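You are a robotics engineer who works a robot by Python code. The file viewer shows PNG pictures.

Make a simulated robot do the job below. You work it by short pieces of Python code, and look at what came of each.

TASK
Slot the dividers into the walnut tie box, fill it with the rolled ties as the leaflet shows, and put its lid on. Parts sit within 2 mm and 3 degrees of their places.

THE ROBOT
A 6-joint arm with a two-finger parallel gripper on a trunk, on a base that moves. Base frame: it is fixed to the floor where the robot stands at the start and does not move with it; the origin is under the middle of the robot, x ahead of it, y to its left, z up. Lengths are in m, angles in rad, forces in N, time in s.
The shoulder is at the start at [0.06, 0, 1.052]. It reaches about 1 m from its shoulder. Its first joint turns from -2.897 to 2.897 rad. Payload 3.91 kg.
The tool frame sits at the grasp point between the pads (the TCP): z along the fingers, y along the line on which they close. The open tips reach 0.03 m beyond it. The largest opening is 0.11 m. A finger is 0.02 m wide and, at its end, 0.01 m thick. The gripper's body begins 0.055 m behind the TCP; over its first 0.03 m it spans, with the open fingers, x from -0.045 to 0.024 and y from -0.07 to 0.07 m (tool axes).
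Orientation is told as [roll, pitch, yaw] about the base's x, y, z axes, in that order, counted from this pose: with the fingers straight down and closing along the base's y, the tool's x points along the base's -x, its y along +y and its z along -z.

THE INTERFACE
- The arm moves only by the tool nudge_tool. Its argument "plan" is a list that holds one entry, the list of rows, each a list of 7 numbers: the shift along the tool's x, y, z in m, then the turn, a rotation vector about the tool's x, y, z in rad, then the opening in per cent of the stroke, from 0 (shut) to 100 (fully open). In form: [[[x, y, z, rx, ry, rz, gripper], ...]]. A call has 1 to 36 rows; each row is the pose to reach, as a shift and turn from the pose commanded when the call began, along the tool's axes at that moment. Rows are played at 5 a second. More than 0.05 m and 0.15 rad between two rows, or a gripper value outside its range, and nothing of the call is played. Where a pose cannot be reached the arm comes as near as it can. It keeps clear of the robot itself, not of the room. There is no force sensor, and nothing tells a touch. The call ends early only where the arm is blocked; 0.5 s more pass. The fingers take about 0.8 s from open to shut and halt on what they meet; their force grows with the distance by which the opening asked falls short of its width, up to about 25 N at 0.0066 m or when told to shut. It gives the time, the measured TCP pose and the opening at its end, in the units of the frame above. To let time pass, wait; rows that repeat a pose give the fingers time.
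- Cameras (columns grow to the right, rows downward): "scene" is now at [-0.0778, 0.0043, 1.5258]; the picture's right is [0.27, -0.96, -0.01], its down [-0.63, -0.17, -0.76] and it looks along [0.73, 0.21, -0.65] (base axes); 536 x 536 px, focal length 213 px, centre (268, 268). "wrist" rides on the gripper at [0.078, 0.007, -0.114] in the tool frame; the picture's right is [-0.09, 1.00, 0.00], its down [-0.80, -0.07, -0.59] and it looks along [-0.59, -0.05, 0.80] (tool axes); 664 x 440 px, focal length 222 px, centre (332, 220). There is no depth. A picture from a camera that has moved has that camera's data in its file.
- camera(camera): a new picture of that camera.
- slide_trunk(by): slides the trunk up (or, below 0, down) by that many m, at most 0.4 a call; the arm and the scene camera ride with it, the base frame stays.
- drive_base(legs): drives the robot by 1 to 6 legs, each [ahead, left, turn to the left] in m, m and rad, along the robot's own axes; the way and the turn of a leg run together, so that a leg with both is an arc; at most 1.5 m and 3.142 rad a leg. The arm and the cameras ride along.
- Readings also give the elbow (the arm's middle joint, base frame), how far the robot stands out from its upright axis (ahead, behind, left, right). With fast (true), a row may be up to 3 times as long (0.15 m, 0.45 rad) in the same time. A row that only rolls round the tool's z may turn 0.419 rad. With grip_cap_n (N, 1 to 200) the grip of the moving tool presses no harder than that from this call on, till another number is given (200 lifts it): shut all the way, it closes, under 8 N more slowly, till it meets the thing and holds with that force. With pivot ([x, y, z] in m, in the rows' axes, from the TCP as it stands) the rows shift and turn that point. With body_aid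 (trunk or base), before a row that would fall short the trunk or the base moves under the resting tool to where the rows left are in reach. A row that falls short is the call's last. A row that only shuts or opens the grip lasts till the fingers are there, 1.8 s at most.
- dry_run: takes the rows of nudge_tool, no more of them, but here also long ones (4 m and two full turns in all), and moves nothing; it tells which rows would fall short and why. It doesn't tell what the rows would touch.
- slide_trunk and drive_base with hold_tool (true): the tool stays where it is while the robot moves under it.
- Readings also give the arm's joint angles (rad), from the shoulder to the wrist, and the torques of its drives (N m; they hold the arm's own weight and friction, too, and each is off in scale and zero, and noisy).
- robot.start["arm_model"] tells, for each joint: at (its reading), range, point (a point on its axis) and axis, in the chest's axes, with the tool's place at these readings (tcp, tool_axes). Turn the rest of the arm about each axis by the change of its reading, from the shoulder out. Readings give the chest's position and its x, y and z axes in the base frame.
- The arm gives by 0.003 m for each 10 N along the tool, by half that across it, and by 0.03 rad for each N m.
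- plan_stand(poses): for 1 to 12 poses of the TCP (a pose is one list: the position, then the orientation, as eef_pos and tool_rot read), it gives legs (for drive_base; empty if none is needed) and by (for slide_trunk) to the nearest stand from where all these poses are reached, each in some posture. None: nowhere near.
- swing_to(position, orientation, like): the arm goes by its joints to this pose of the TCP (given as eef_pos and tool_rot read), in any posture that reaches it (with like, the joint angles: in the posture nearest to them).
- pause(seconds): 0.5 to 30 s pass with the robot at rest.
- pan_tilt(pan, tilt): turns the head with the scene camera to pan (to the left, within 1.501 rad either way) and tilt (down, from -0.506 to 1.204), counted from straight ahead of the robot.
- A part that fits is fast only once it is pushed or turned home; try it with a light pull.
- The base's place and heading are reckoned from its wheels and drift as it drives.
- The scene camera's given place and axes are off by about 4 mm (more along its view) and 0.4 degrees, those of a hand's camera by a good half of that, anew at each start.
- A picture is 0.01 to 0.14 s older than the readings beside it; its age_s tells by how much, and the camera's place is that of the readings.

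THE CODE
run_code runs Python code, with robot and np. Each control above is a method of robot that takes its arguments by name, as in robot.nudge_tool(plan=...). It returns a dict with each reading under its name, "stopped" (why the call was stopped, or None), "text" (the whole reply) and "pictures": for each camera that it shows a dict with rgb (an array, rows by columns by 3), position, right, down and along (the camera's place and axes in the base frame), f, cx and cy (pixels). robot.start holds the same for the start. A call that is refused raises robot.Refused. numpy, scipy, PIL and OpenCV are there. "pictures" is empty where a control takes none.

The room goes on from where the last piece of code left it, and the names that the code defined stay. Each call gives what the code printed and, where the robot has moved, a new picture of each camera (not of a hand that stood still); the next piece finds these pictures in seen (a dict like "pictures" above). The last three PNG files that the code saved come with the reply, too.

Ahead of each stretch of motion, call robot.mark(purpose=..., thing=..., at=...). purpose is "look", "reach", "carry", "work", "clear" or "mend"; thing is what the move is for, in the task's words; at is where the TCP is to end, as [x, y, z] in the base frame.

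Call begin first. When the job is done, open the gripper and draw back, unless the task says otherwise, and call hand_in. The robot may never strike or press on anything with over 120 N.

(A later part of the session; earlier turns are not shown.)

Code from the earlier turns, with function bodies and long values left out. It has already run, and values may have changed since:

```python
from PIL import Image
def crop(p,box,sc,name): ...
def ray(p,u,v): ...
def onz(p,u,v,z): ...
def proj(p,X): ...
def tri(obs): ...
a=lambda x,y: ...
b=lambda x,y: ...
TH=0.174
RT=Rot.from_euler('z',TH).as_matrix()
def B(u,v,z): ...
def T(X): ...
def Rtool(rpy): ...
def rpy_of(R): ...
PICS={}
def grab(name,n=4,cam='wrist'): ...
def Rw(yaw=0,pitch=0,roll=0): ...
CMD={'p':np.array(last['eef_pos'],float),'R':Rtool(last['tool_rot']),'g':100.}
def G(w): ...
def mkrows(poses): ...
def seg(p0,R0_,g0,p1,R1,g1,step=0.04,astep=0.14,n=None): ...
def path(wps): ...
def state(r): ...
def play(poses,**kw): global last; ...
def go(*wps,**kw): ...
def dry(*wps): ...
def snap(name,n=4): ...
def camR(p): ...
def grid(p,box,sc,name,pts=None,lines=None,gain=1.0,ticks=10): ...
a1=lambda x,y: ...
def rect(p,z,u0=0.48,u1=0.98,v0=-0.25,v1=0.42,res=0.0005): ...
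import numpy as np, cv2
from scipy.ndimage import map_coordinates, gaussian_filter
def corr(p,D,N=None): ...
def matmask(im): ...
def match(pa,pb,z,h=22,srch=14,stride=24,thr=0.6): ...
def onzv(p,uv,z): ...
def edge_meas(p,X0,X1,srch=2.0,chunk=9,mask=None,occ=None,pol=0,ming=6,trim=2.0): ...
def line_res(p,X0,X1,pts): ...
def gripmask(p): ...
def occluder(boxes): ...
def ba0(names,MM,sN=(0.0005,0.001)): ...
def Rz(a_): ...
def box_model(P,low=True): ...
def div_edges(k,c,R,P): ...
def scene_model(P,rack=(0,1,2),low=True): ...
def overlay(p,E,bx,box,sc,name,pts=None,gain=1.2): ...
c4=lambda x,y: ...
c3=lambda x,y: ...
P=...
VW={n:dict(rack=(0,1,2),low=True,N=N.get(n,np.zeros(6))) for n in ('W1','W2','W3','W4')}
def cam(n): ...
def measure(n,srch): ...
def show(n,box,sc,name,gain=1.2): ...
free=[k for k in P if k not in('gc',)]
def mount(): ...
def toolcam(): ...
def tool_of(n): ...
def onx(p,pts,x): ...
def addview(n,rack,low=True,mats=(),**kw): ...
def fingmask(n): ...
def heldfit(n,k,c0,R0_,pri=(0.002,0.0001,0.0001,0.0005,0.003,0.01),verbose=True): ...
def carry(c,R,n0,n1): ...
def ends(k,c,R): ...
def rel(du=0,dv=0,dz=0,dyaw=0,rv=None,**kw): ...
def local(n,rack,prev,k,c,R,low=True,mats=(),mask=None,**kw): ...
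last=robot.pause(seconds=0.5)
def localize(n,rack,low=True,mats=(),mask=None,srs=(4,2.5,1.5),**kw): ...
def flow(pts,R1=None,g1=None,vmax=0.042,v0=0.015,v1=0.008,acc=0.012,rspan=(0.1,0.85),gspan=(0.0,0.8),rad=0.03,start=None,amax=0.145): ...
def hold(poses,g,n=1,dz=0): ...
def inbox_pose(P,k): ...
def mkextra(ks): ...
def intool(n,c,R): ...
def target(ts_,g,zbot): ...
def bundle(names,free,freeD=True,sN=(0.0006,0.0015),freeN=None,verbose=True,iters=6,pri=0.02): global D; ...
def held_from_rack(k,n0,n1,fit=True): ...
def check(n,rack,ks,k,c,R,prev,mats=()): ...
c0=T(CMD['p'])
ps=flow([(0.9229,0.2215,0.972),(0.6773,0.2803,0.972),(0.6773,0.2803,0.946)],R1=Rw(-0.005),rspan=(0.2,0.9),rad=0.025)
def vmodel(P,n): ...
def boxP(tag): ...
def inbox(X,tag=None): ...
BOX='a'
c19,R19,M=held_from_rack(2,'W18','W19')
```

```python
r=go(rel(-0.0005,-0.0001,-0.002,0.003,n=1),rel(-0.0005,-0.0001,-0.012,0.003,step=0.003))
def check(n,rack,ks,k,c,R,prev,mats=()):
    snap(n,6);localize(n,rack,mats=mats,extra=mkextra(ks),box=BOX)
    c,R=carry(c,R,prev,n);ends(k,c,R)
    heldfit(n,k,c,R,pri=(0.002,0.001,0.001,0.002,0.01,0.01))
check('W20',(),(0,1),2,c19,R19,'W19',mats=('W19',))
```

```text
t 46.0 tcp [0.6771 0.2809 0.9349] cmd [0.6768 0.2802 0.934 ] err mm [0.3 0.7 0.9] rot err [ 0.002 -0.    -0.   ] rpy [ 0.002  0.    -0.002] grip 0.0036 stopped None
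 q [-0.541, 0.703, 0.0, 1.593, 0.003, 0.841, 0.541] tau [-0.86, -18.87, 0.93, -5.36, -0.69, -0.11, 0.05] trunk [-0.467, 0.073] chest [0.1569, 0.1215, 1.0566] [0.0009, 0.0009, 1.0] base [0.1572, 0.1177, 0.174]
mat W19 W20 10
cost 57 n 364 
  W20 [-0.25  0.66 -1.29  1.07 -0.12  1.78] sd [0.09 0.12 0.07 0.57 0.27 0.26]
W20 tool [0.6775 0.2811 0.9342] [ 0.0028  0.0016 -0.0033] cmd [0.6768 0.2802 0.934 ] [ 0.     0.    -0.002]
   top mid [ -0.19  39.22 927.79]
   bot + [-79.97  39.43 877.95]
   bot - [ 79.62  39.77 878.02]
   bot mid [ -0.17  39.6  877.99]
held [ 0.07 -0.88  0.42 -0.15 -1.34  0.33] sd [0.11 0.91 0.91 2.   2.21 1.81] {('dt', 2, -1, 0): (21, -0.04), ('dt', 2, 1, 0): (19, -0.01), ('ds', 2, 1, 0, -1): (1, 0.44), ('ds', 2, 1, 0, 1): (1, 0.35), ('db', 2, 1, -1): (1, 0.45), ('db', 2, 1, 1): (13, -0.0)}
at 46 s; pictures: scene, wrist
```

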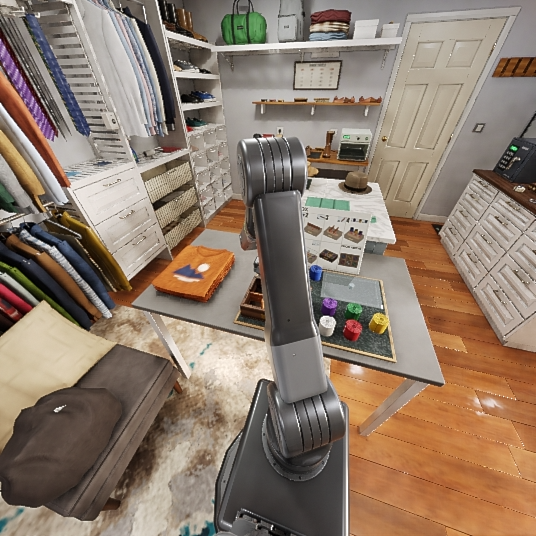

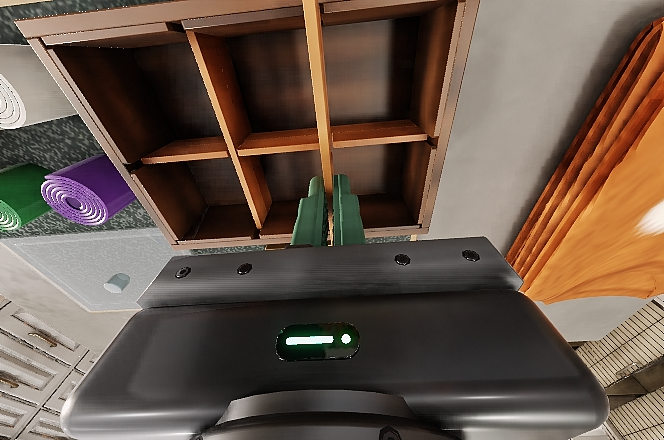

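```python
r=go(rel(0,0,-0.026,step=0.008),rel(0,0,-0.039,step=0.0035))
if r['eef_pos'][2]-CMD['p'][2]<0.0035 and not r['stopped']:
    go(rel(0,0,-0.012,step=0.006),rel(0,0,-0.0195,step=0.003))
check('W21',(),(0,1),2,c19,R19,'W19',mats=());print(P['zf'])
show('W21',(0,0,664,300),2.2,'a.png',gain=1.5)
```

```text
t 47.8 tcp [0.6767 0.28   0.8966] cmd [0.6768 0.2802 0.895 ] err mm [-0.1 -0.2  1.6] rot err [ 0.003 -0.    -0.   ] rpy [ 0.003  0.    -0.002] grip 0.0036 stopped None
 q [-0.539, 0.778, 0.0, 1.611, 0.005, 0.75, 0.536] tau [-0.03, -20.74, 1.02, -4.38, -0.66, 0.06, 0.0] trunk [-0.467, 0.073] chest [0.157, 0.1216, 1.0566] [0.001, 0.0011, 1.0] base [0.1571, 0.1177, 0.174]
t 49.0 tcp [0.6767 0.2811 0.881 ] cmd [0.6768 0.2802 0.8755] err mm [-0.1  0.9  5.5] rot err [ 0.005  0.002 -0.   ] rpy [ 0.005  0.002 -0.002] grip 0.0036 stopped None
 q [-0.538, 0.812, 0.0, 1.611, 0.009, 0.716, 0.532] tau [-0.35, -16.74, 0.3, -3.46, -0.46, -0.01, 0.08] trunk [-0.467, 0.073] chest [0.1565, 0.1214, 1.0568] [0.0005, 0.0009, 1.0] base [0.1572, 0.1177, 0.174]
cost 39 n 300 
  W21 [ 0.2   0.31  0.69 -0.29 -2.37  0.46] sd [0.12 0.08 0.06 0.55 0.55 0.33]
W21 tool [0.6776 0.2814 0.8782] [ 0.0047  0.0035 -0.0023] cmd [0.6768 0.2802 0.8755] [ 0.     0.    -0.002]
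   top mid [ -0.05  39.47 871.87]
   bot + [-79.92  39.69 822.18]
   bot - [ 79.67  40.2  821.96]
   bot mid [ -0.12  39.94 822.07]
held [ 0.04  0.32  0.02  0.04  3.19 -0.72] sd [0.11 0.95 0.92 2.   2.16 1.75] {('dt', 2, -1, 0): (20, -0.05), ('dt', 2, 1, 0): (19, 0.06), ('ds', 2, 1, 0, -1): (1, -0.28), ('db', 2, 1, -1): (2, -0.48), ('db', 2, 1, 1): (13, -0.01)}
0.8222684607142938
at 49 s; pictures: scene, wrist, a.png
```

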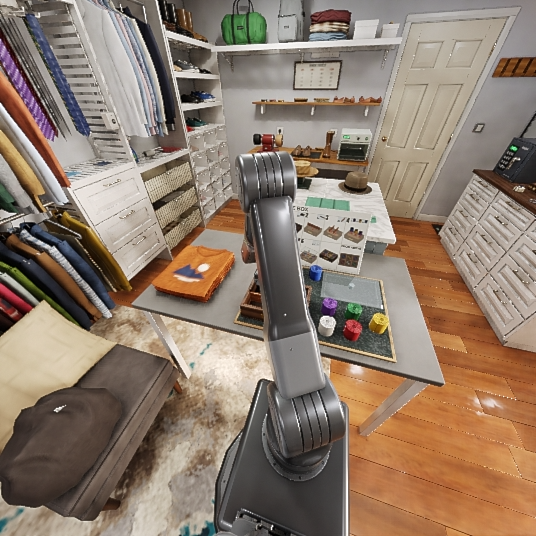

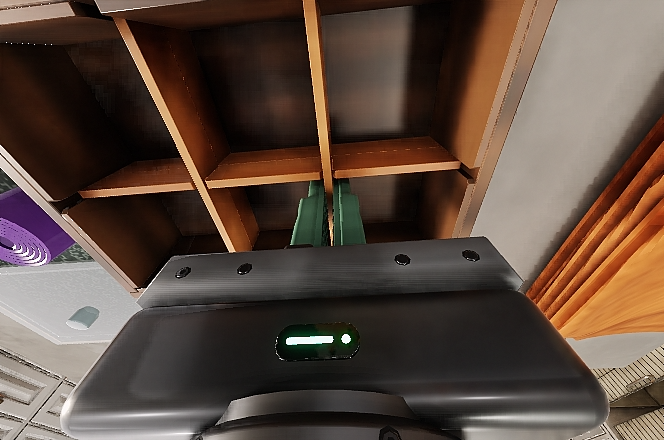

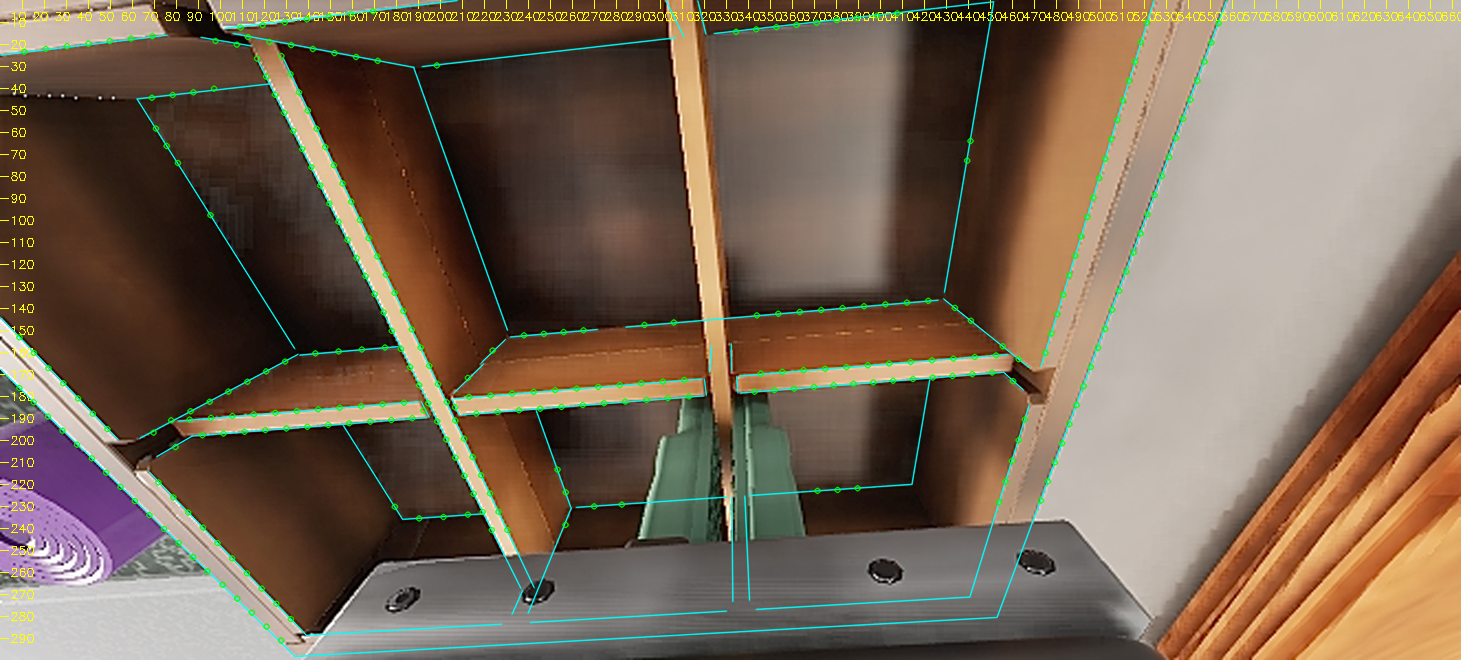

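```python
def patch(n,u,v,z,h=0.04,res=0.0002,gain=1.0):
    p=cam(n) if isinstance(n,str) else n;k=int(round(2*h/res));us=u+h-(np.arange(k)+.5)*res;vs=v+h-(np.arange(k)+.5)*res
    U,V=np.meshgrid(us,vs,indexing='ij');X=np.stack([U,V,np.full_like(U,z)],-1)@RT.T;q=proj(p,X)-0.5
    im=cv2.remap(p['rgb'],q[...,0].astype(np.float32),q[...,1].astype(np.float32),cv2.INTER_CUBIC)
    return np.clip((im/255.)**(1/gain)*255,0,255).astype(np.uint8)
def pc(n,u,v,z,r=0.027,h=0.04,res=0.0002,gain=1.0):
    im=patch(n,u,v,z,h,res,gain).copy();k=im.shape[0]
    cv2.circle(im,(k//2,k//2),int(round(r/res)),(0,255,255),1,cv2.LINE_AA);cv2.drawMarker(im,(k//2,k//2),(0,0,0),0,12,1);cv2.putText(im,n if isinstance(n,str) else '',(4,16),0,0.5,(255,255,0),1);return im
obs={'white':[('W1',427.3,80),('W13',101,75.5),('W14',97,75.5),('W15',80,77)],'purple':[('W1',415,142.5),('W13',160,188),('W15',147.5,196.5),('W16',98,234.5)],'green':[('W1',363.5,146.4),('W13',76,195),('W15',61,204)],'red':[('W1',366.3,88.5)],'yellow':[('W1',308,134)],'blue':[('W2',301,14.5),('W3',402,215.5),('W6',531,248),('W10',577,302)]}
for k,o in obs.items():
    if len(o)>1:
        X,e=tri([(cam(n),u,v) for n,u,v in o]);print(k,T(X),np.round(np.array(e)*1000,1))
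    print('   ',T(onz(cam(o[0][0]),*o[0][1:],0.866)))
```

```text
white [0.5979 0.0364 0.8676] [0.8 0.6 0.3 0.7]
    [0.5989 0.0369 0.866 ]
purple [0.6915 0.0296 0.8691] [1.  1.4 1.  1.1]
    [0.6936 0.0308 0.866 ]
green [ 0.6926 -0.0612  0.8674] [0.5 0.6 0.6]
    [ 0.6925 -0.0612  0.866 ]
    [ 0.602  -0.0565  0.866 ]
    [ 0.6622 -0.158   0.866 ]
blue [0.8898 0.1071 0.8649] [3.6 2.6 4.4 3.9]
    [0.8853 0.1053 0.866 ]
at 49 s; pictures: none, as the robot has not moved
```

```python
TIE={'white':[0.5985,0.0365],'purple':[0.693,0.0305],'green':[0.6925,-0.0612],'red':[0.602,-0.0565],'yellow':[0.6622,-0.158],'blue':[0.886,0.1055]}
zt_=0.8665
row=lambda L:np.concatenate(L,1)
im=np.concatenate([row([pc(n,*TIE['white'],zt_) for n in('W1','W13','W14','W15')]),row([pc(n,*TIE['purple'],zt_) for n in('W1','W13','W19','W16')]),row([pc(n,*TIE['blue'],zt_) for n in('W2','W3','W6','W10')])],0);Image.fromarray(im).save('a.png')
im=np.concatenate([row([pc(n,*TIE['green'],zt_) for n in('W1','W13','W15')]),row([pc('W1',*TIE['red'],zt_),pc('W13',*TIE['red'],zt_),pc('W1',*TIE['yellow'],zt_)])],0);Image.fromarray(im).save('b.png')
```

```text
at 49 s; pictures: a.png, b.png
```

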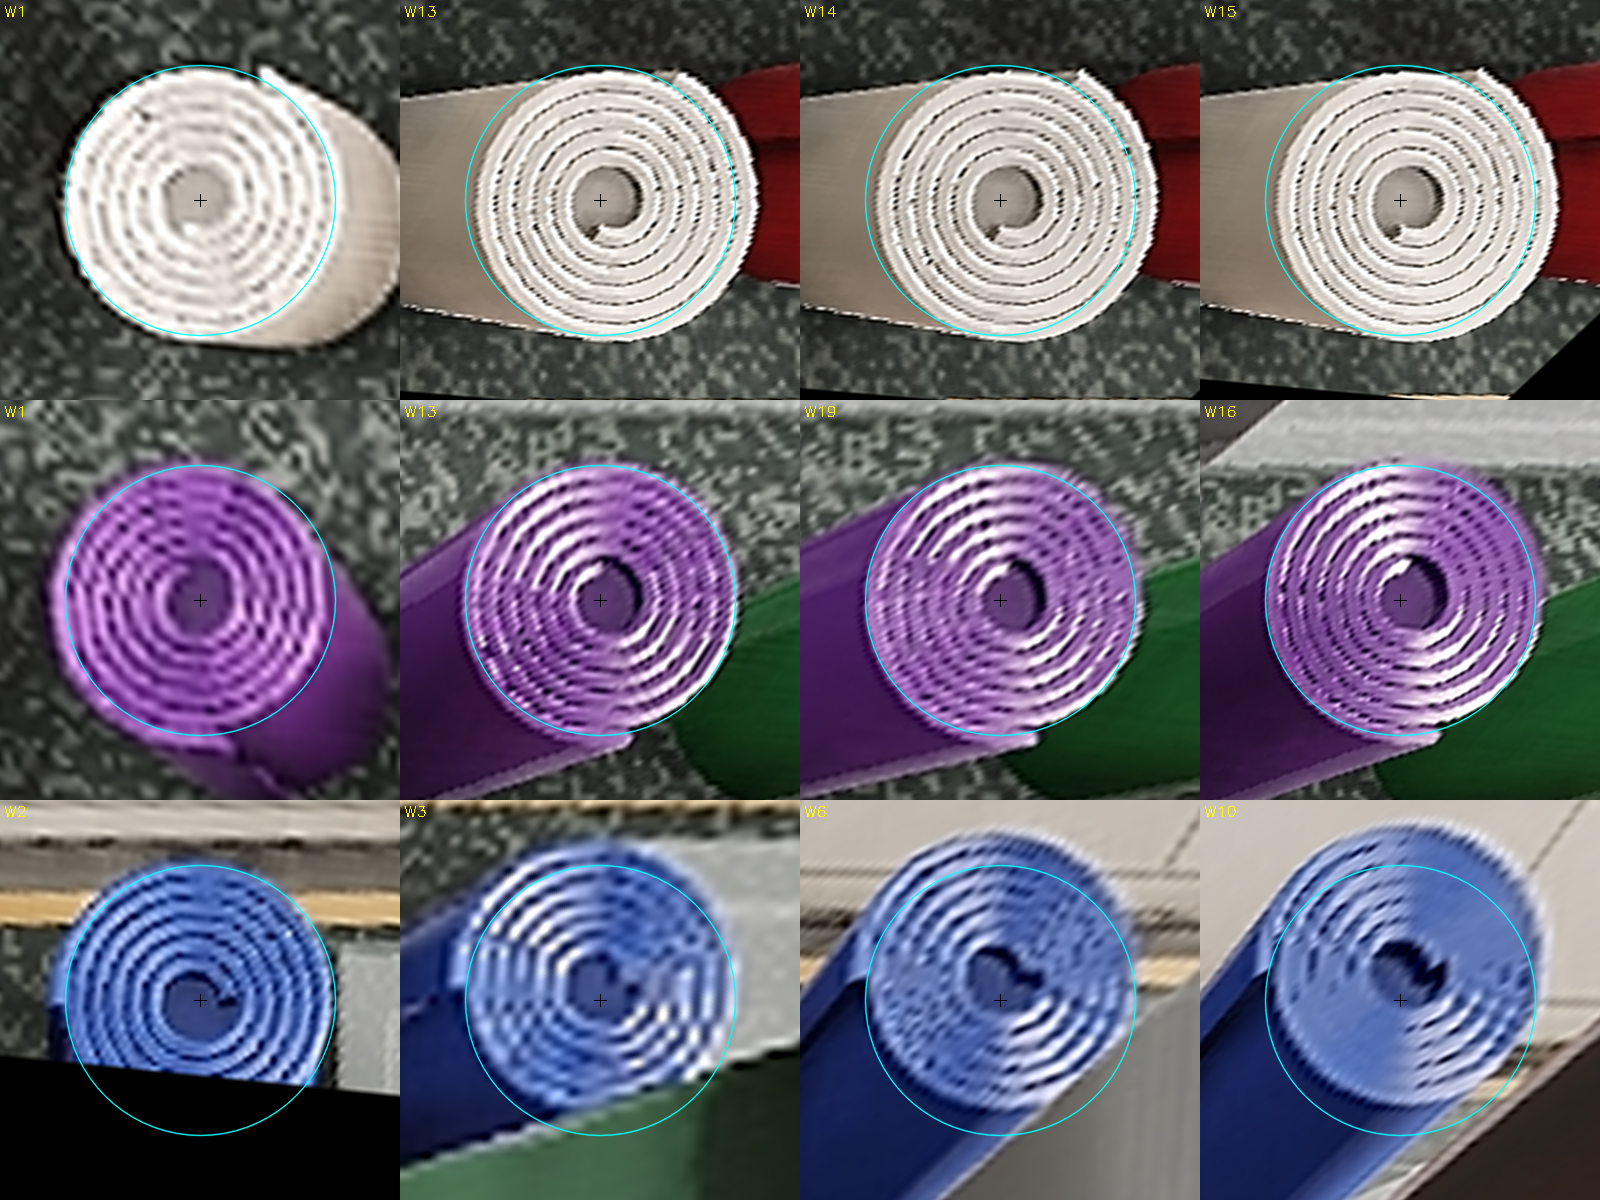

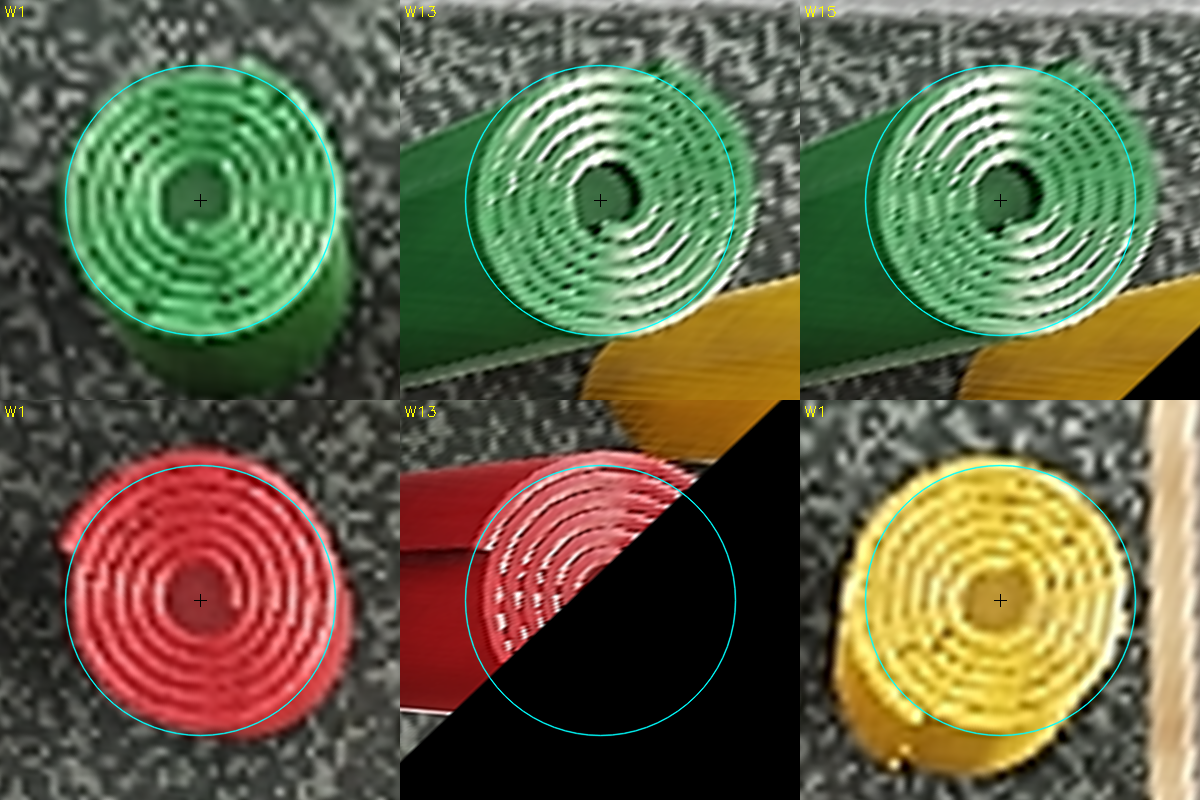

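```python
from scipy.optimize import minimize
def spiral_score(p,c,R,pitch,sgn=1,r0=0.008,r1=0.0245,mask=None,ret=False):
    if 'hp' not in p:
        g=p['rgb'].astype(np.float32).mean(2);g=np.log(g+10);p['hp']=np.clip(g-cv2.GaussianBlur(g,(0,0),2.0),-.4,.4)
    rr,tt=np.meshgrid(np.arange(r0,r1,0.0004),np.arange(0,2*np.pi,0.05));X=c+np.stack([rr*np.cos(tt),rr*np.sin(tt),0*rr],-1)@R.T
    q=proj(p,X)-0.5;I=map_coordinates(p['hp'],[q[...,1],q[...,0]],order=1,mode='constant')
    if mask is not None:I=I*(1-map_coordinates(mask.astype(np.float32),[q[...,1],q[...,0]],order=0))
    w=np.sin(np.pi*(rr-r0)/(r1-r0))**0.5;z=(w*I*np.exp(1j*(2*np.pi*rr/pitch+sgn*tt))).sum()/w.sum()
    return z if ret else abs(z)
def spiral_fit(views,u,v,z,pitch,sgn,freez=False,freep=False,rng=0.003,mask=None):
    ps=[cam(n) if isinstance(n,str) else n for n in views]
    def f(x):
        return -sum(spiral_score(p,B(u+x[0],v+x[1],z+(x[2] if freez else 0)),RT,pitch+(x[3]/10 if freep else 0),sgn,mask=mask) for p in ps)/len(ps)
    g=np.arange(-rng,rng+1e-6,0.00075);x0=min(([a_,b_,c_,0] for a_ in g for b_ in g for c_ in((-0.002,-0.001,0,0.001,0.002) if freez and len(ps)>1 else (0,))),key=f)
    o=minimize(f,x0,method='Nelder-Mead',options=dict(initial_simplex=np.array(x0)+np.r_[np.zeros((1,4)),np.eye(4)*0.0005],xatol=2e-5,fatol=1e-6))
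    x=o.x;return np.array([u+x[0],v+x[1],z+(x[2] if freez else 0)]),pitch+(x[3]/10 if freep else 0),-o.fun
for sg in(1,-1):
    for pt in(0.0030,0.0033,0.0036):
        print(sg,pt,spiral_fit(['W13'],0.5983,0.0345,0.8665,pt,sg,freep=True,rng=0.0015))
```

```text
1 0.003 (array([0.5981, 0.0318, 0.8665]), np.float64(0.0038022014272567142), np.float64(0.022802148037785505))
1 0.0033 (array([0.5965, 0.0343, 0.8665]), np.float64(0.00385002260512419), np.float64(0.026828906752016265))
1 0.0036 (array([0.5965, 0.0343, 0.8665]), np.float64(0.0038483133302608767), np.float64(0.026828385328346614))
-1 0.003 (array([0.5974, 0.0357, 0.8665]), np.float64(0.003807694718812495), np.float64(0.02677627199783152))
-1 0.0033 (array([0.5982, 0.0336, 0.8665]), np.float64(0.003804470919964274), np.float64(0.04537306041105719))
-1 0.0036 (array([0.5982, 0.0335, 0.8665]), np.float64(0.003804053259496196), np.float64(0.04537335393842408))
at 49 s; pictures: none, as the robot has not moved
```

```python
V={'white':['W1','W13','W14','W15'],'purple':['W1','W13','W14','W15','W16'],'green':['W1','W13','W14','W15'],'blue':['W2','W3','W6','W8']}
TIE['blue']=[0.8865,0.1065]
for k,vs in V.items():
    print(k,spiral_fit(vs,*TIE[k],0.868,0.00376,-1,freez=True,freep=True,rng=0.0015))
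for k in TIE:
    for n in V.get(k,['W1']):print(k,n,spiral_fit([n],*TIE[k],0.868,0.00376,-1,rng=0.0015))
```

```text
white (array([0.5983, 0.0355, 0.8686]), np.float64(0.0037868862005288367), np.float64(0.04289385246908765))
purple (array([0.692 , 0.0306, 0.8685]), np.float64(0.0038092429055987466), np.float64(0.08870480575719043))
green (array([ 0.6918, -0.0615,  0.8685]), np.float64(0.003811555222192138), np.float64(0.07759751247986518))
blue (array([0.8886, 0.1072, 0.8684]), np.float64(0.0038161980879585933), np.float64(0.059607384117360385))
white W1 (array([0.5984, 0.0357, 0.868 ]), 0.00376, np.float64(0.04032995021984995))
white W13 (array([0.5984, 0.0349, 0.868 ]), 0.00376, np.float64(0.045290417130610376))
white W14 (array([0.5984, 0.0349, 0.868 ]), 0.00376, np.float64(0.04501864471812885))
white W15 (array([0.5983, 0.0349, 0.868 ]), 0.00376, np.float64(0.04039143153246715))
purple W1 (array([0.6926, 0.0309, 0.868 ]), 0.00376, np.float64(0.08059649580874313))
purple W13 (array([0.6921, 0.0302, 0.868 ]), 0.00376, np.float64(0.09564826753550747))
purple W14 (array([0.6922, 0.03  , 0.868 ]), 0.00376, np.float64(0.10394437258950744))
purple W15 (array([0.6921, 0.03  , 0.868 ]), 0.00376, np.float64(0.1014448139362958))
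purple W16 (array([0.6923, 0.0302, 0.868 ]), 0.00376, np.float64(0.07764437236333449))
green W1 (array([ 0.6923, -0.0614,  0.868 ]), 0.00376, np.float64(0.08348503642642127))
green W13 (array([ 0.6919, -0.0621,  0.868 ]), 0.00376, np.float64(0.08023850306720356))
green W14 (array([ 0.6919, -0.0622,  0.868 ]), 0.00376, np.float64(0.08069351986284046))
green W15 (array([ 0.692 , -0.0622,  0.868 ]), 0.00376, np.float64(0.07443543443495189))
red W1 (array([ 0.6032, -0.0571,  0.868 ]), 0.00376, np.float64(0.09351681184812803))
yellow W1 (array([ 0.662 , -0.1565,  0.868 ]), 0.00376, np.float64(0.05052261362196986))
blue W2 (array([0.8844, 0.1062, 0.868 ]), 0.00376, np.float64(0.10889137671735756))
blue W3 (array([0.8872, 0.1051, 0.868 ]), 0.00376, np.float64(0.049495609248660144))
blue W6 (array([0.8877, 0.1054, 0.868 ]), 0.00376, np.float64(0.061861189692042365))
blue W8 (array([0.8878, 0.1052, 0.868 ]), 0.00376, np.float64(0.06605866105580502))
at 49 s; pictures: none, as the robot has not moved
```

```python
TIE={'white':[0.5983,0.0355],'purple':[0.692,0.0306],'green':[0.6918,-0.0615],'red':[0.603,-0.057],'yellow':[0.662,-0.157],'blue':[0.8875,0.1055]}
CELL={'blue':(1,1),'yellow':(1,0),'purple':(1,-1),'red':(-1,1),'white':(-1,0),'green':(-1,-1)}
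ZT=0.8685;HT=ZT-P['zm'];YT=-np.pi/4-0.004;ZP=0.8825
def cell(k):
    Q=boxP(BOX);return T(B(Q['bu'],Q['bv'],0)+Rz(TH+Q['by'])@np.array([CELL[k][0]*0.0396,CELL[k][1]*0.0792,P['zf']]))
def reach_tie(k,rspan=(0.2,0.8)):
    u,v=TIE[k];c0=T(CMD['p'])
    robot.mark(purpose="reach",thing=k+" tie",at=B(u,v,ZP).tolist())
    L=np.hypot(u-c0[0],v-c0[1])+(0.955-c0[2])+(0.955-ZP);f0=0.045/L
    ps=flow([(c0[0],c0[1],0.955),(u,v,0.955),(u,v,ZP)],R1=Rw(YT),g1=G(0.078),rspan=(f0,1-0.05/L),gspan=(f0,min(0.6,1-0.1/L)),rad=0.025)
    return play(ps)
robot.mark(purpose="clear",thing="second short divider",at=CMD['p'].tolist())
play(hold([],G(0.024)))
reach_tie('blue')
snap('T1',6)
def tie_in_tool(n,x0=(0,0),z0=0.0145,pitch=0.00381):
    p=dict(toolcam(),rgb=PICS[n]['rgb']);mk=gripmask(p) if n!='x' else None
    Rt=np.diag([-1.,1,-1])
    f=lambda x:-spiral_score(p,np.array([x[0],x[1],x[2]]),Rt,pitch,-1)
    g=np.arange(-0.004,0.0041,0.00075);xb=min(([x0[0]+a_,x0[1]+b_,z0] for a_ in g for b_ in g),key=f)
    o=minimize(lambda x:f([x[0],x[1],z0]),xb[:2],method='Nelder-Mead',options=dict(initial_simplex=np.array(xb[:2])+np.r_[np.zeros((1,2)),np.eye(2)*0.0005],xatol=2e-5,fatol=1e-6))
    return np.array([*o.x,z0]),-o.fun
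print(tie_in_tool('T1'))
grid(PICS['T1'],(220,120,440,260),5,'a.png')
```

```text
t 49.8 tcp [0.678  0.2796 0.8759] cmd [0.6768 0.2802 0.8755] err mm [ 1.2 -0.6  0.4] rot err [ 0.004  0.002 -0.   ] rpy [ 0.004  0.002 -0.002] grip 0.0239 stopped None
 q [-0.538, 0.819, 0.0, 1.613, 0.005, 0.71, 0.534] tau [-0.43, -20.8, 0.86, -4.1, -0.7, 0.01, 0.11] trunk [-0.467, 0.073] chest [0.157, 0.1216, 1.0566] [0.001, 0.0011, 1.0] base [0.1572, 0.1177, 0.174]
t 52.9 tcp [0.8866 0.104  0.884 ] cmd [0.8875 0.1055 0.8825] err mm [-0.9 -1.5  1.5] rot err [ 0.0064 -0.0007 -0.0046] rpy [ 0.005  0.004 -0.794] grip 0.078 stopped None
 q [-0.12, 1.077, 0.0, 0.99, 0.005, 1.073, 0.909] tau [0.21, -27.73, 0.52, -6.39, -0.92, -0.09, 0.03] trunk [-0.467, 0.073] chest [0.1578, 0.1212, 1.0576] [0.0019, 0.0006, 1.0] base [0.1572, 0.1177, 0.174]
(array([0.0005, 0.0016, 0.0145]), np.float64(0.11499903708729688))
at 53 s; pictures: scene, wrist, a.png
```

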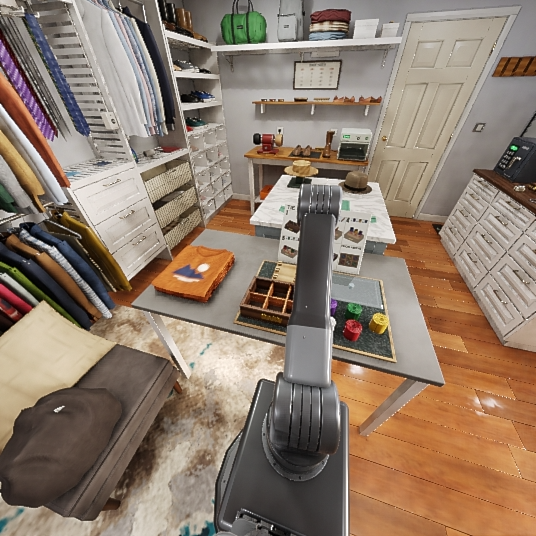

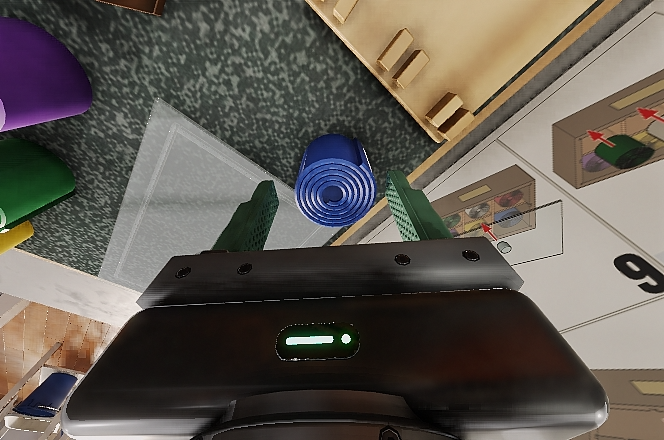

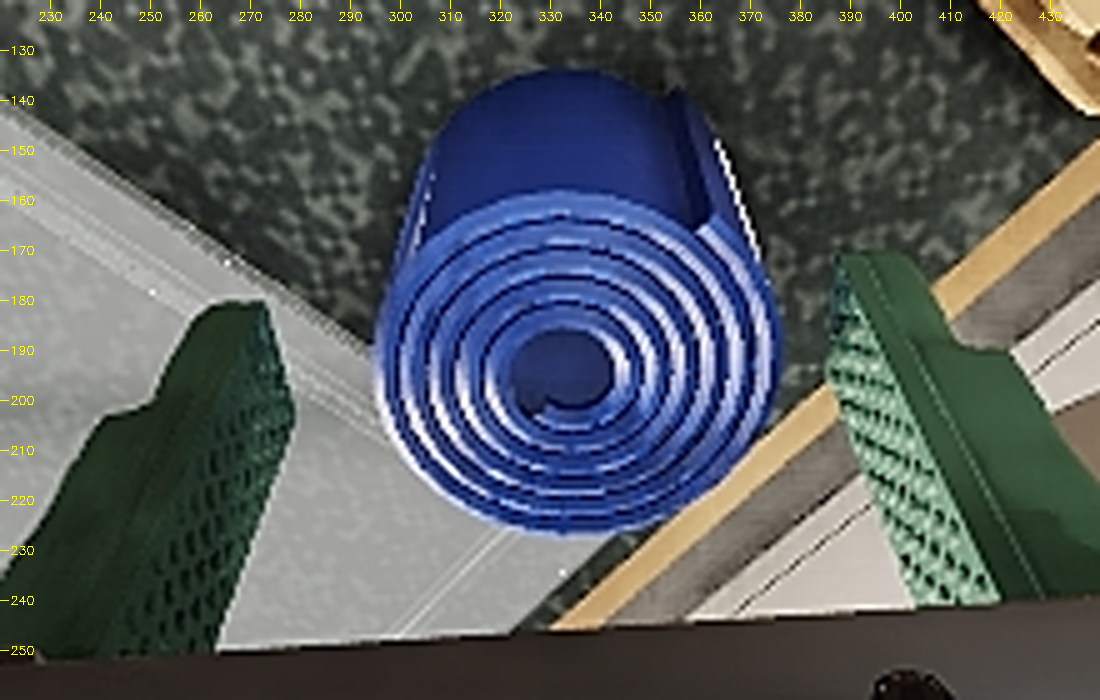

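```python
play(hold([],0),grip_cap_n=12)
snap('T2',6)
for z0 in(0.0125,0.0145,0.0165):print(tie_in_tool('T2',z0=z0))
TC=toolcam()
print(onx(TC,[(360,173.3),(363.5,178),(366,192.5),(373.7,193.5),(299.5,178),(296,184),(293,198),(285,200)],0.01)*1000)
grid(PICS['T2'],(220,120,440,260),5,'a.png')
```

```text
t 54.5 tcp [0.8868 0.1044 0.8842] cmd [0.8875 0.1055 0.8825] err mm [-0.7 -1.1  1.7] rot err [ 0.0036  0.0049 -0.0056] rpy [-0.001  0.006 -0.795] grip 0.0544 stopped None
 q [-0.122, 1.079, 0.0, 0.984, 0.005, 1.08, 0.909] tau [0.45, -26.31, 1.08, -6.54, -0.73, 0.3, 0.01] trunk [-0.467, 0.073] chest [0.1577, 0.1211, 1.0576] [0.0017, 0.0005, 1.0] base [0.1571, 0.1177, 0.174]
(array([ 0.0018, -0.0004,  0.0125]), np.float64(0.10284077080247592))
(array([ 0.0007, -0.0006,  0.0145]), np.float64(0.10388130052453824))
(array([-0.0005, -0.0007,  0.0165]), np.float64(0.1038508933043041))
[[ 10.      21.4758  26.655 ]
 [ 10.      23.0349  18.9886]
 [ 10.      22.323   -0.4598]
 [ 10.      26.6182  -2.2973]
 [ 10.     -21.0995  26.7572]
 [ 10.     -22.4152  17.8476]
 [ 10.     -21.8098  -0.5619]
 [ 10.     -26.4452  -2.2409]]
at 55 s; pictures: scene, wrist, a.png
```

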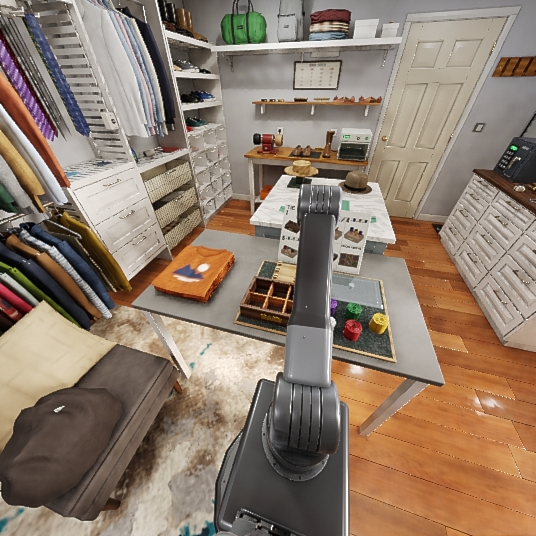

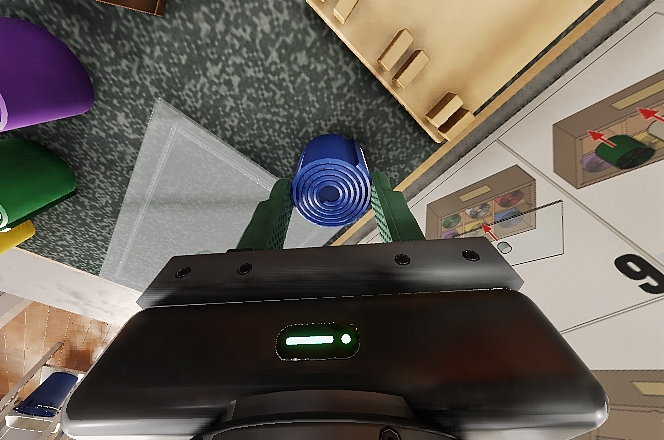

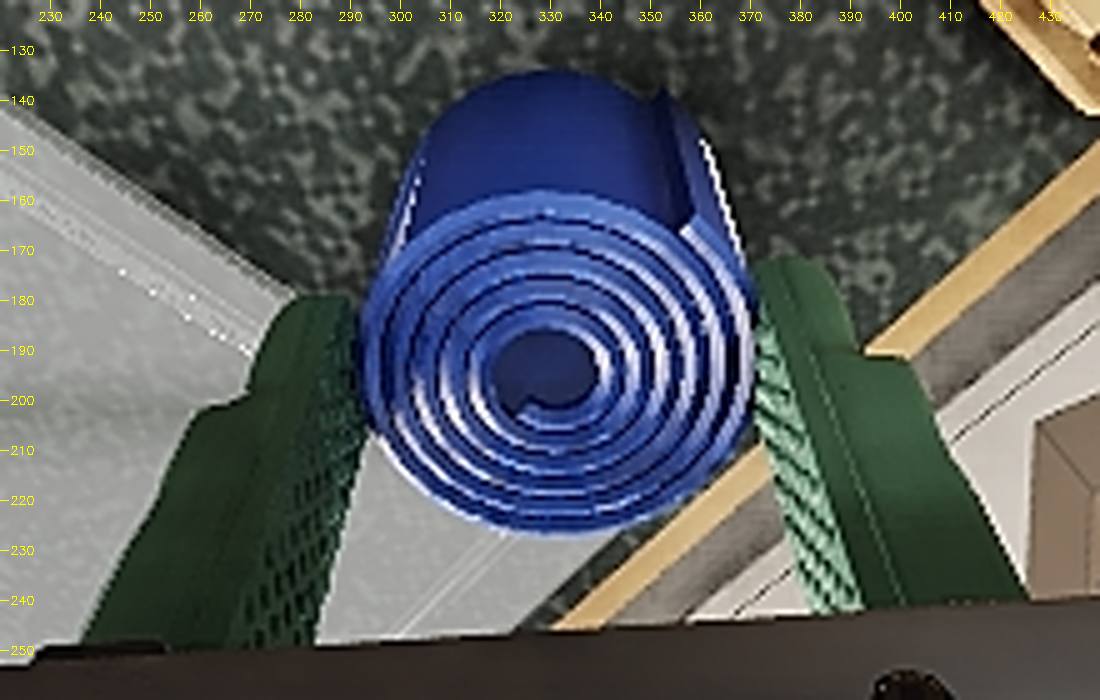

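```python
PITCH=0.00381;Rt=np.diag([-1.,1,-1])
# tail direction against the spiral's phase, from the blue tie
p=dict(toolcam(),rgb=PICS['T2']['rgb']);cb=tie_in_tool('T2')[0];o,d=ray(p,356.5,166);Xt=o+d*(cb[2]-o[2])/d[2];w=Rt.T@(Xt-cb)
TH_T=np.arctan2(w[1],w[0]);PH0=np.angle(spiral_score(p,cb,Rt,PITCH,-1,ret=True))+TH_T;print(TH_T,np.hypot(*w[:2]))
def outline_off(p,c,R):
    a_=PH0-np.angle(spiral_score(p,c,R,PITCH,-1,ret=True))-np.pi/2
    return R@np.array([np.cos(a_),np.sin(a_),0])*0.0012
print(outline_off(p,cb,Rt))
PLACED=[];_ex={}
def tie_extra():
    key=tuple(PLACED)
    if key not in _ex:
        base=mkextra((0,1,2));ks=list(PLACED)
        def ex(Q,n):
            E,bx=base(Q,n)
            for k in ks:
                c=B(*(cell(k)+[0,0,HT/2]));bx=bx+[(c,Rz(TH),(0.028,0.028,HT/2+.001)),(c,Rz(TH+np.pi/4),(0.028,0.028,HT/2+.001))]
            return E,bx
        _ex[key]=ex
    return _ex[key]
TIEMASK=[[(283,185),(296,140),(315,124),(348,124),(368,140),(380,185),(378,240),(285,245)]]
def loc_box(n,mats=(),mask=TIEMASK):
    localize(n,(),mats=mats,mask=mask,extra=tie_extra(),box=BOX)
def held_tie(n,z0):
    c,sc=tie_in_tool(n,z0=z0);p=dict(toolcam(),rgb=PICS[n]['rgb']);off=outline_off(p,c,Rt);return c,off,sc
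def tie_err(n,k,z0):
    c,off,sc=held_tie(n,z0);p_,R_=tool_of(n);top=p_+R_@c;bot=top+R_@np.array([0,0,HT])
    e=T((top+bot)/2+R_@off/2)-cell(k);print(k,'score %.3f'%sc,'in tool',(c*1000).round(2),'spiral err',((T((top+bot)/2)-cell(k))[:2]*1000).round(2),'mid err',(e[:2]*1000).round(2),'gap',round((bot[2]-P['zf'])*1000,2),'tilt',T(R_[:,2])[:2].round(4))
    return e[:2],bot[2]-P['zf']
def carry_tie(k,n,bias=(0,0)):
    z0=tool_of(n)[0][2]-ZT;c,off,sc=held_tie(n,z0);print('z0',z0,c,off,sc)
    tg=cell(k)+[0,0,HT+0.004]-T(Rw(YT)@(c+off/2))+[*bias,-0.0005];c0=T(CMD['p'])
    robot.mark(purpose="carry",thing=k+" tie",at=B(*(tg-[0,0,0.004])).tolist())
    play(flow([(c0[0],c0[1],0.982),(tg[0],tg[1],0.982),tg],R1=Rw(YT),rad=0.022,v1=0.006))
    return z0
loc_box('T2',mats=('W3','W4','W1','W13'))
z0=carry_tie('blue','T2')
snap('T3',6);loc_box('T3',mats=('W3','W4','W11'))
e,gap=tie_err('T3','blue',z0)
show('T3',(0,0,664,300),2.2,'a.png',gain=1.5)
```

```text
2.3899606676133205 0.02749338762541432
[-0.0008  0.0009  0.    ]
mat W3 T2 15
mat W4 T2 1
mat W1 T2 19
mat W13 T2 3
cost 3 n 82 
  T2 [-0.32  1.65  0.74 -2.    1.16  2.96] sd [0.44 0.4  0.52 2.34 1.99 1.72]
T2 tool [0.888  0.1052 0.8834] [ 0.0023  0.0051 -0.7935] cmd [0.8875 0.1055 0.8825] [ 0.      0.     -0.7894]
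z0 0.01486772312962914 [ 0.0005 -0.0006  0.0149] [-0.0009  0.0008  0.    ] 0.10400850577904636
t 57.8 tcp [0.6977 0.3215 0.8956] cmd [0.6978 0.3211 0.8948] err mm [-0.1  0.4  0.8] rot err [ 0.0036  0.0049 -0.0056] rpy [-0.001  0.006 -0.795] grip 0.0544 stopped None
 q [-0.586, 0.831, 0.0, 1.491, 0.007, 0.82, 1.374] tau [-0.52, -21.63, 0.59, -5.59, -0.81, 0.03, 0.14] trunk [-0.467, 0.073] chest [0.1569, 0.1206, 1.058] [0.001, 0.0012, 1.0] base [0.1571, 0.1177, 0.174]
mat W3 T3 1
mat W4 T3 0
mat W11 T3 0
cost 41 n 262 
  T3 [-0.52  1.02 -0.2   0.84  0.15 -0.88] sd [0.11 0.14 0.07 0.75 0.51 0.39]
T3 tool [0.6978 0.3216 0.8948] [-0.0015  0.0055 -0.7924] cmd [0.6978 0.3211 0.8948] [ 0.      0.     -0.7894]
blue score 0.111 in tool [ 0.42 -0.6  14.87] spiral err [-0.8   0.59] mid err [-0.2   0.59] gap 3.51 tilt [-0.0049  0.0029]
at 58 s; pictures: scene, wrist, a.png
```

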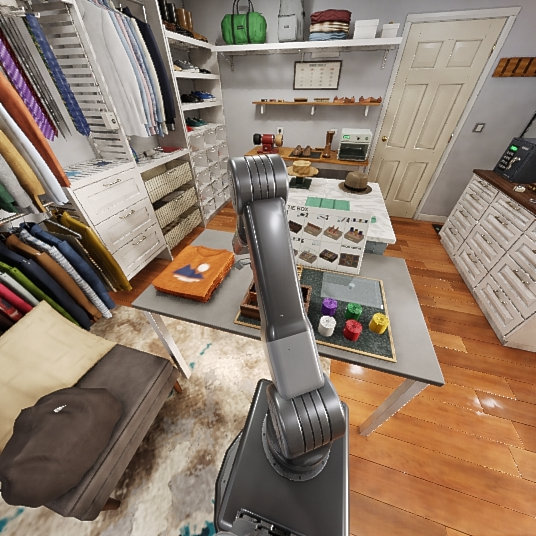

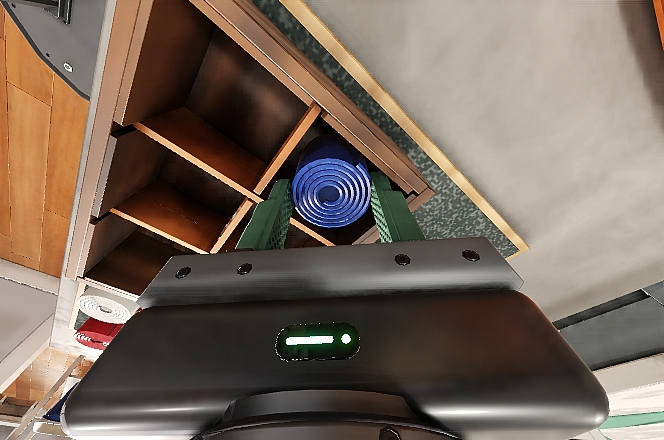

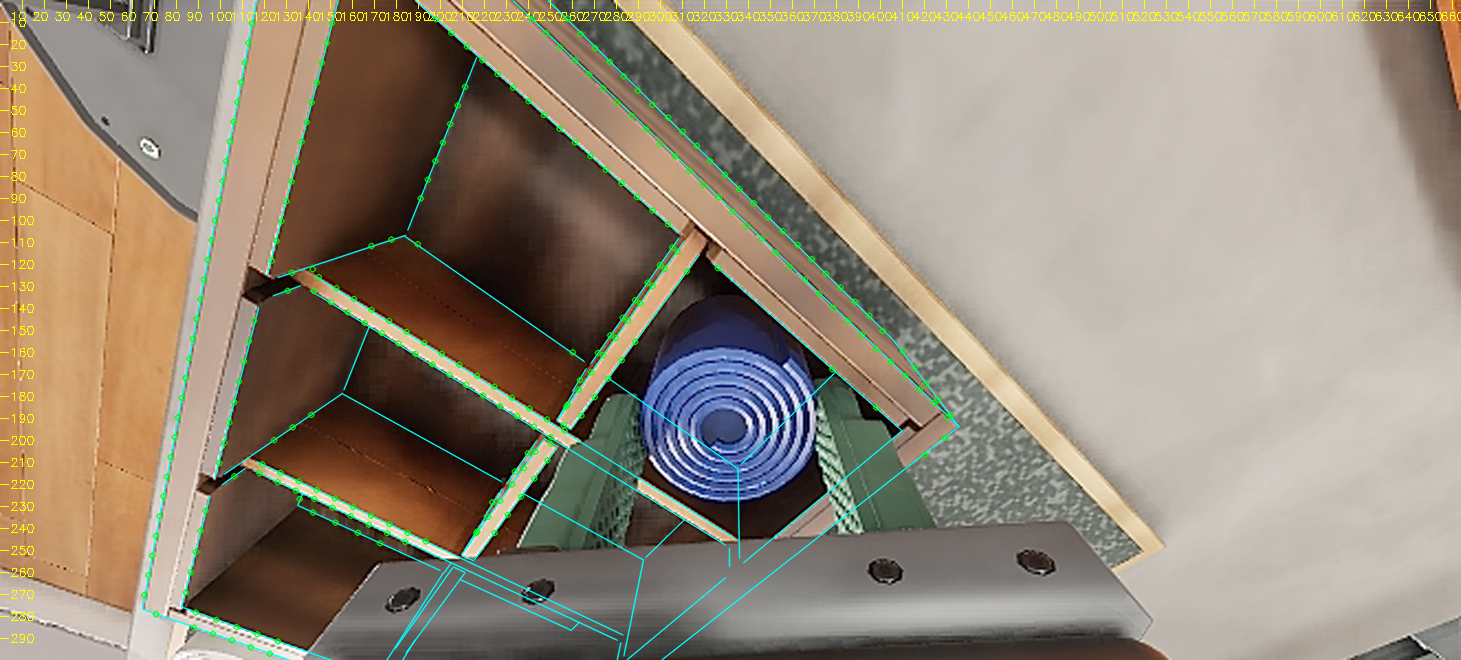

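```python
def rest_err(n,k,verbose=True):
    p=cam(n);c=cell(k);X,_,sc=spiral_fit([p],c[0],c[1],c[2]+HT,PITCH,-1,rng=0.003);off=T(outline_off(p,B(*X),RT))
    e=(X-c)[:2];print(n,k,'score %.3f'%sc,'spiral err',(1000*e).round(2),'outline err',(1000*(e+off[:2])).round(2),'mid',(1000*(e+off[:2]/2)).round(2));return e+off[:2]/2
def set_tie(k,e,gap,n):
    ps=path([rel(-e[0],-e[1],-0.5*gap,n=1),rel(-e[0],-e[1],-gap-0.0007,n=1)])
    play(hold(ps,0,1))
    robot.mark(purpose="clear",thing=k+" tie",at=CMD['p'].tolist())
    play(hold([],G(0.060)))
    PLACED.append(k);snap(n,6);loc_box(n);return rest_err(n,k)
set_tie('blue',e,gap,'T4')
```

```text
t 58.4 tcp [0.698  0.3215 0.8916] cmd [0.698  0.3205 0.8906] err mm [-0.  1.  1.] rot err [ 0.0022  0.0063 -0.0056] rpy [-0.003  0.006 -0.795] grip 0.0544 stopped None
 q [-0.585, 0.838, 0.0, 1.491, 0.007, 0.813, 1.372] tau [-1.2, -20.44, 0.97, -5.49, -0.63, -0.25, 0.07] trunk [-0.467, 0.073] chest [0.157, 0.1206, 1.058] [0.001, 0.0011, 1.0] base [0.1571, 0.1177, 0.174]
t 59.8 tcp [0.6978 0.3214 0.8916] cmd [0.698  0.3205 0.8906] err mm [-0.3  0.8  1. ] rot err [ 0.0014 -0.     -0.0016] rpy [ 0.001  0.001 -0.791] grip 0.0595 stopped None
 q [-0.586, 0.838, 0.0, 1.496, 0.002, 0.806, 1.375] tau [-0.06, -22.12, 1.04, -4.93, -0.78, 0.13, 0.11] trunk [-0.467, 0.073] chest [0.157, 0.1206, 1.058] [0.001, 0.0012, 1.0] base [0.1572, 0.1177, 0.174]
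cost 32 n 255 
  T4 [ 0.44  0.26 -0.16  3.23 -0.98 -1.21] sd [0.13 0.14 0.1  0.88 0.72 0.49]
T4 tool [0.6981 0.3206 0.8903] [ 0.0001  0.0029 -0.7919] cmd [0.698  0.3205 0.8906] [ 0.      0.     -0.7894]
T4 blue score 0.116 spiral err [0.01 0.62] outline err [1.19 0.82] mid [0.6  0.72]
at 60 s; pictures: scene, wrist
```

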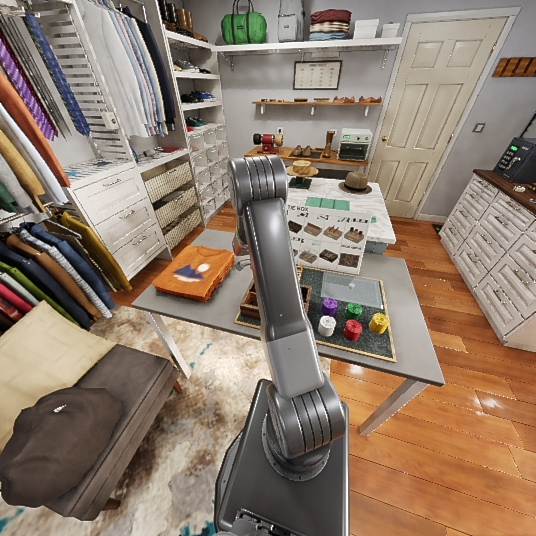

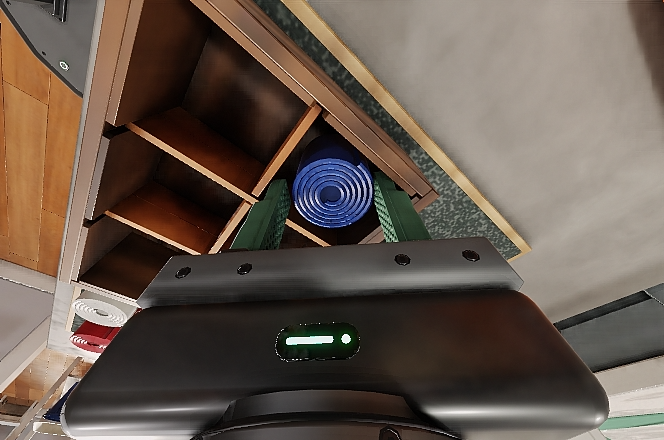

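```python
def reach_tie(k):
    u,v=TIE[k];c0=T(CMD['p'])
    robot.mark(purpose="reach",thing=k+" tie",at=B(u,v,ZP).tolist())
    L=np.hypot(u-c0[0],v-c0[1])+(0.952-c0[2])+(0.952-ZP);f0=0.045/L
    ps=flow([(c0[0],c0[1],0.952),(u,v,0.952),(u,v,ZP)],R1=Rw(YT),g1=G(0.076),gspan=(f0,min(0.6,1-0.1/L)),rad=0.022,v0=0.004,acc=0.009)
    return play(ps)
def pick_tie(k,n):
    reach_tie(k);snap(n+'o',3);c,sc=tie_in_tool(n+'o');print('before grip',c,sc)
    assert sc>0.025 and np.abs(c[:2]).max()<0.005
    play(hold([],0),grip_cap_n=12);snap(n,6)
    assert 0.051<last['grip_width']<0.058
pick_tie('yellow','T5')
localize('T5',(),mats=('W1','W13'),mask=TIEMASK,extra=tie_extra(),box=BOX)
print(tool_of('T5')[0][2]-ZT,held_tie('T5',0.0145))
```

```text
t 64.6 tcp [ 0.662  -0.1569  0.8831] cmd [ 0.662  -0.157   0.8825] err mm [0.  0.1 0.6] rot err [ 0.0028  0.0014 -0.0036] rpy [ 0.001  0.003 -0.793] grip 0.0759 stopped None
 q [0.393, 0.824, 0.0, 1.569, 0.003, 0.75, 0.393] tau [-0.38, -20.24, 1.44, -4.32, -0.76, 0.01, 0.17] trunk [-0.467, 0.073] chest [0.1578, 0.1194, 1.0568] [0.0014, -0.0005, 1.0] base [0.1571, 0.1177, 0.174]
before grip [0.0012 0.0008 0.0145] 0.07863307308630745
t 66.6 tcp [ 0.6618 -0.1569  0.8825] cmd [ 0.662  -0.157   0.8825] err mm [-0.2  0.1  0. ] rot err [ 0.0028  0.0014 -0.0016] rpy [ 0.001  0.003 -0.791] grip 0.0548 stopped None
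 q [0.391, 0.822, 0.0, 1.569, 0.003, 0.75, 0.394] tau [-0.08, -19.31, 0.24, -4.29, -0.63, 0.17, 0.11] trunk [-0.467, 0.073] chest [0.1576, 0.1194, 1.0568] [0.0012, -0.0006, 1.0] base [0.1571, 0.1177, 0.174]
mat W1 T5 32
mat W13 T5 4
cost 1 n 72 
  T5 [-0.25  0.78  0.23 -2.19 -0.01  0.8 ] sd [0.33 0.54 0.28 3.   1.41 1.01]
T5 tool [ 0.6629 -0.1576  0.8821] [ 0.0024  0.0016 -0.7911] cmd [ 0.662  -0.157   0.8825] [ 0.      0.     -0.7894]
0.01363447545176355 (array([ 0.0009, -0.0004,  0.0145]), array([0.0002, 0.0012, 0.    ]), np.float64(0.07999478532381903))
at 67 s; pictures: scene, wrist
```

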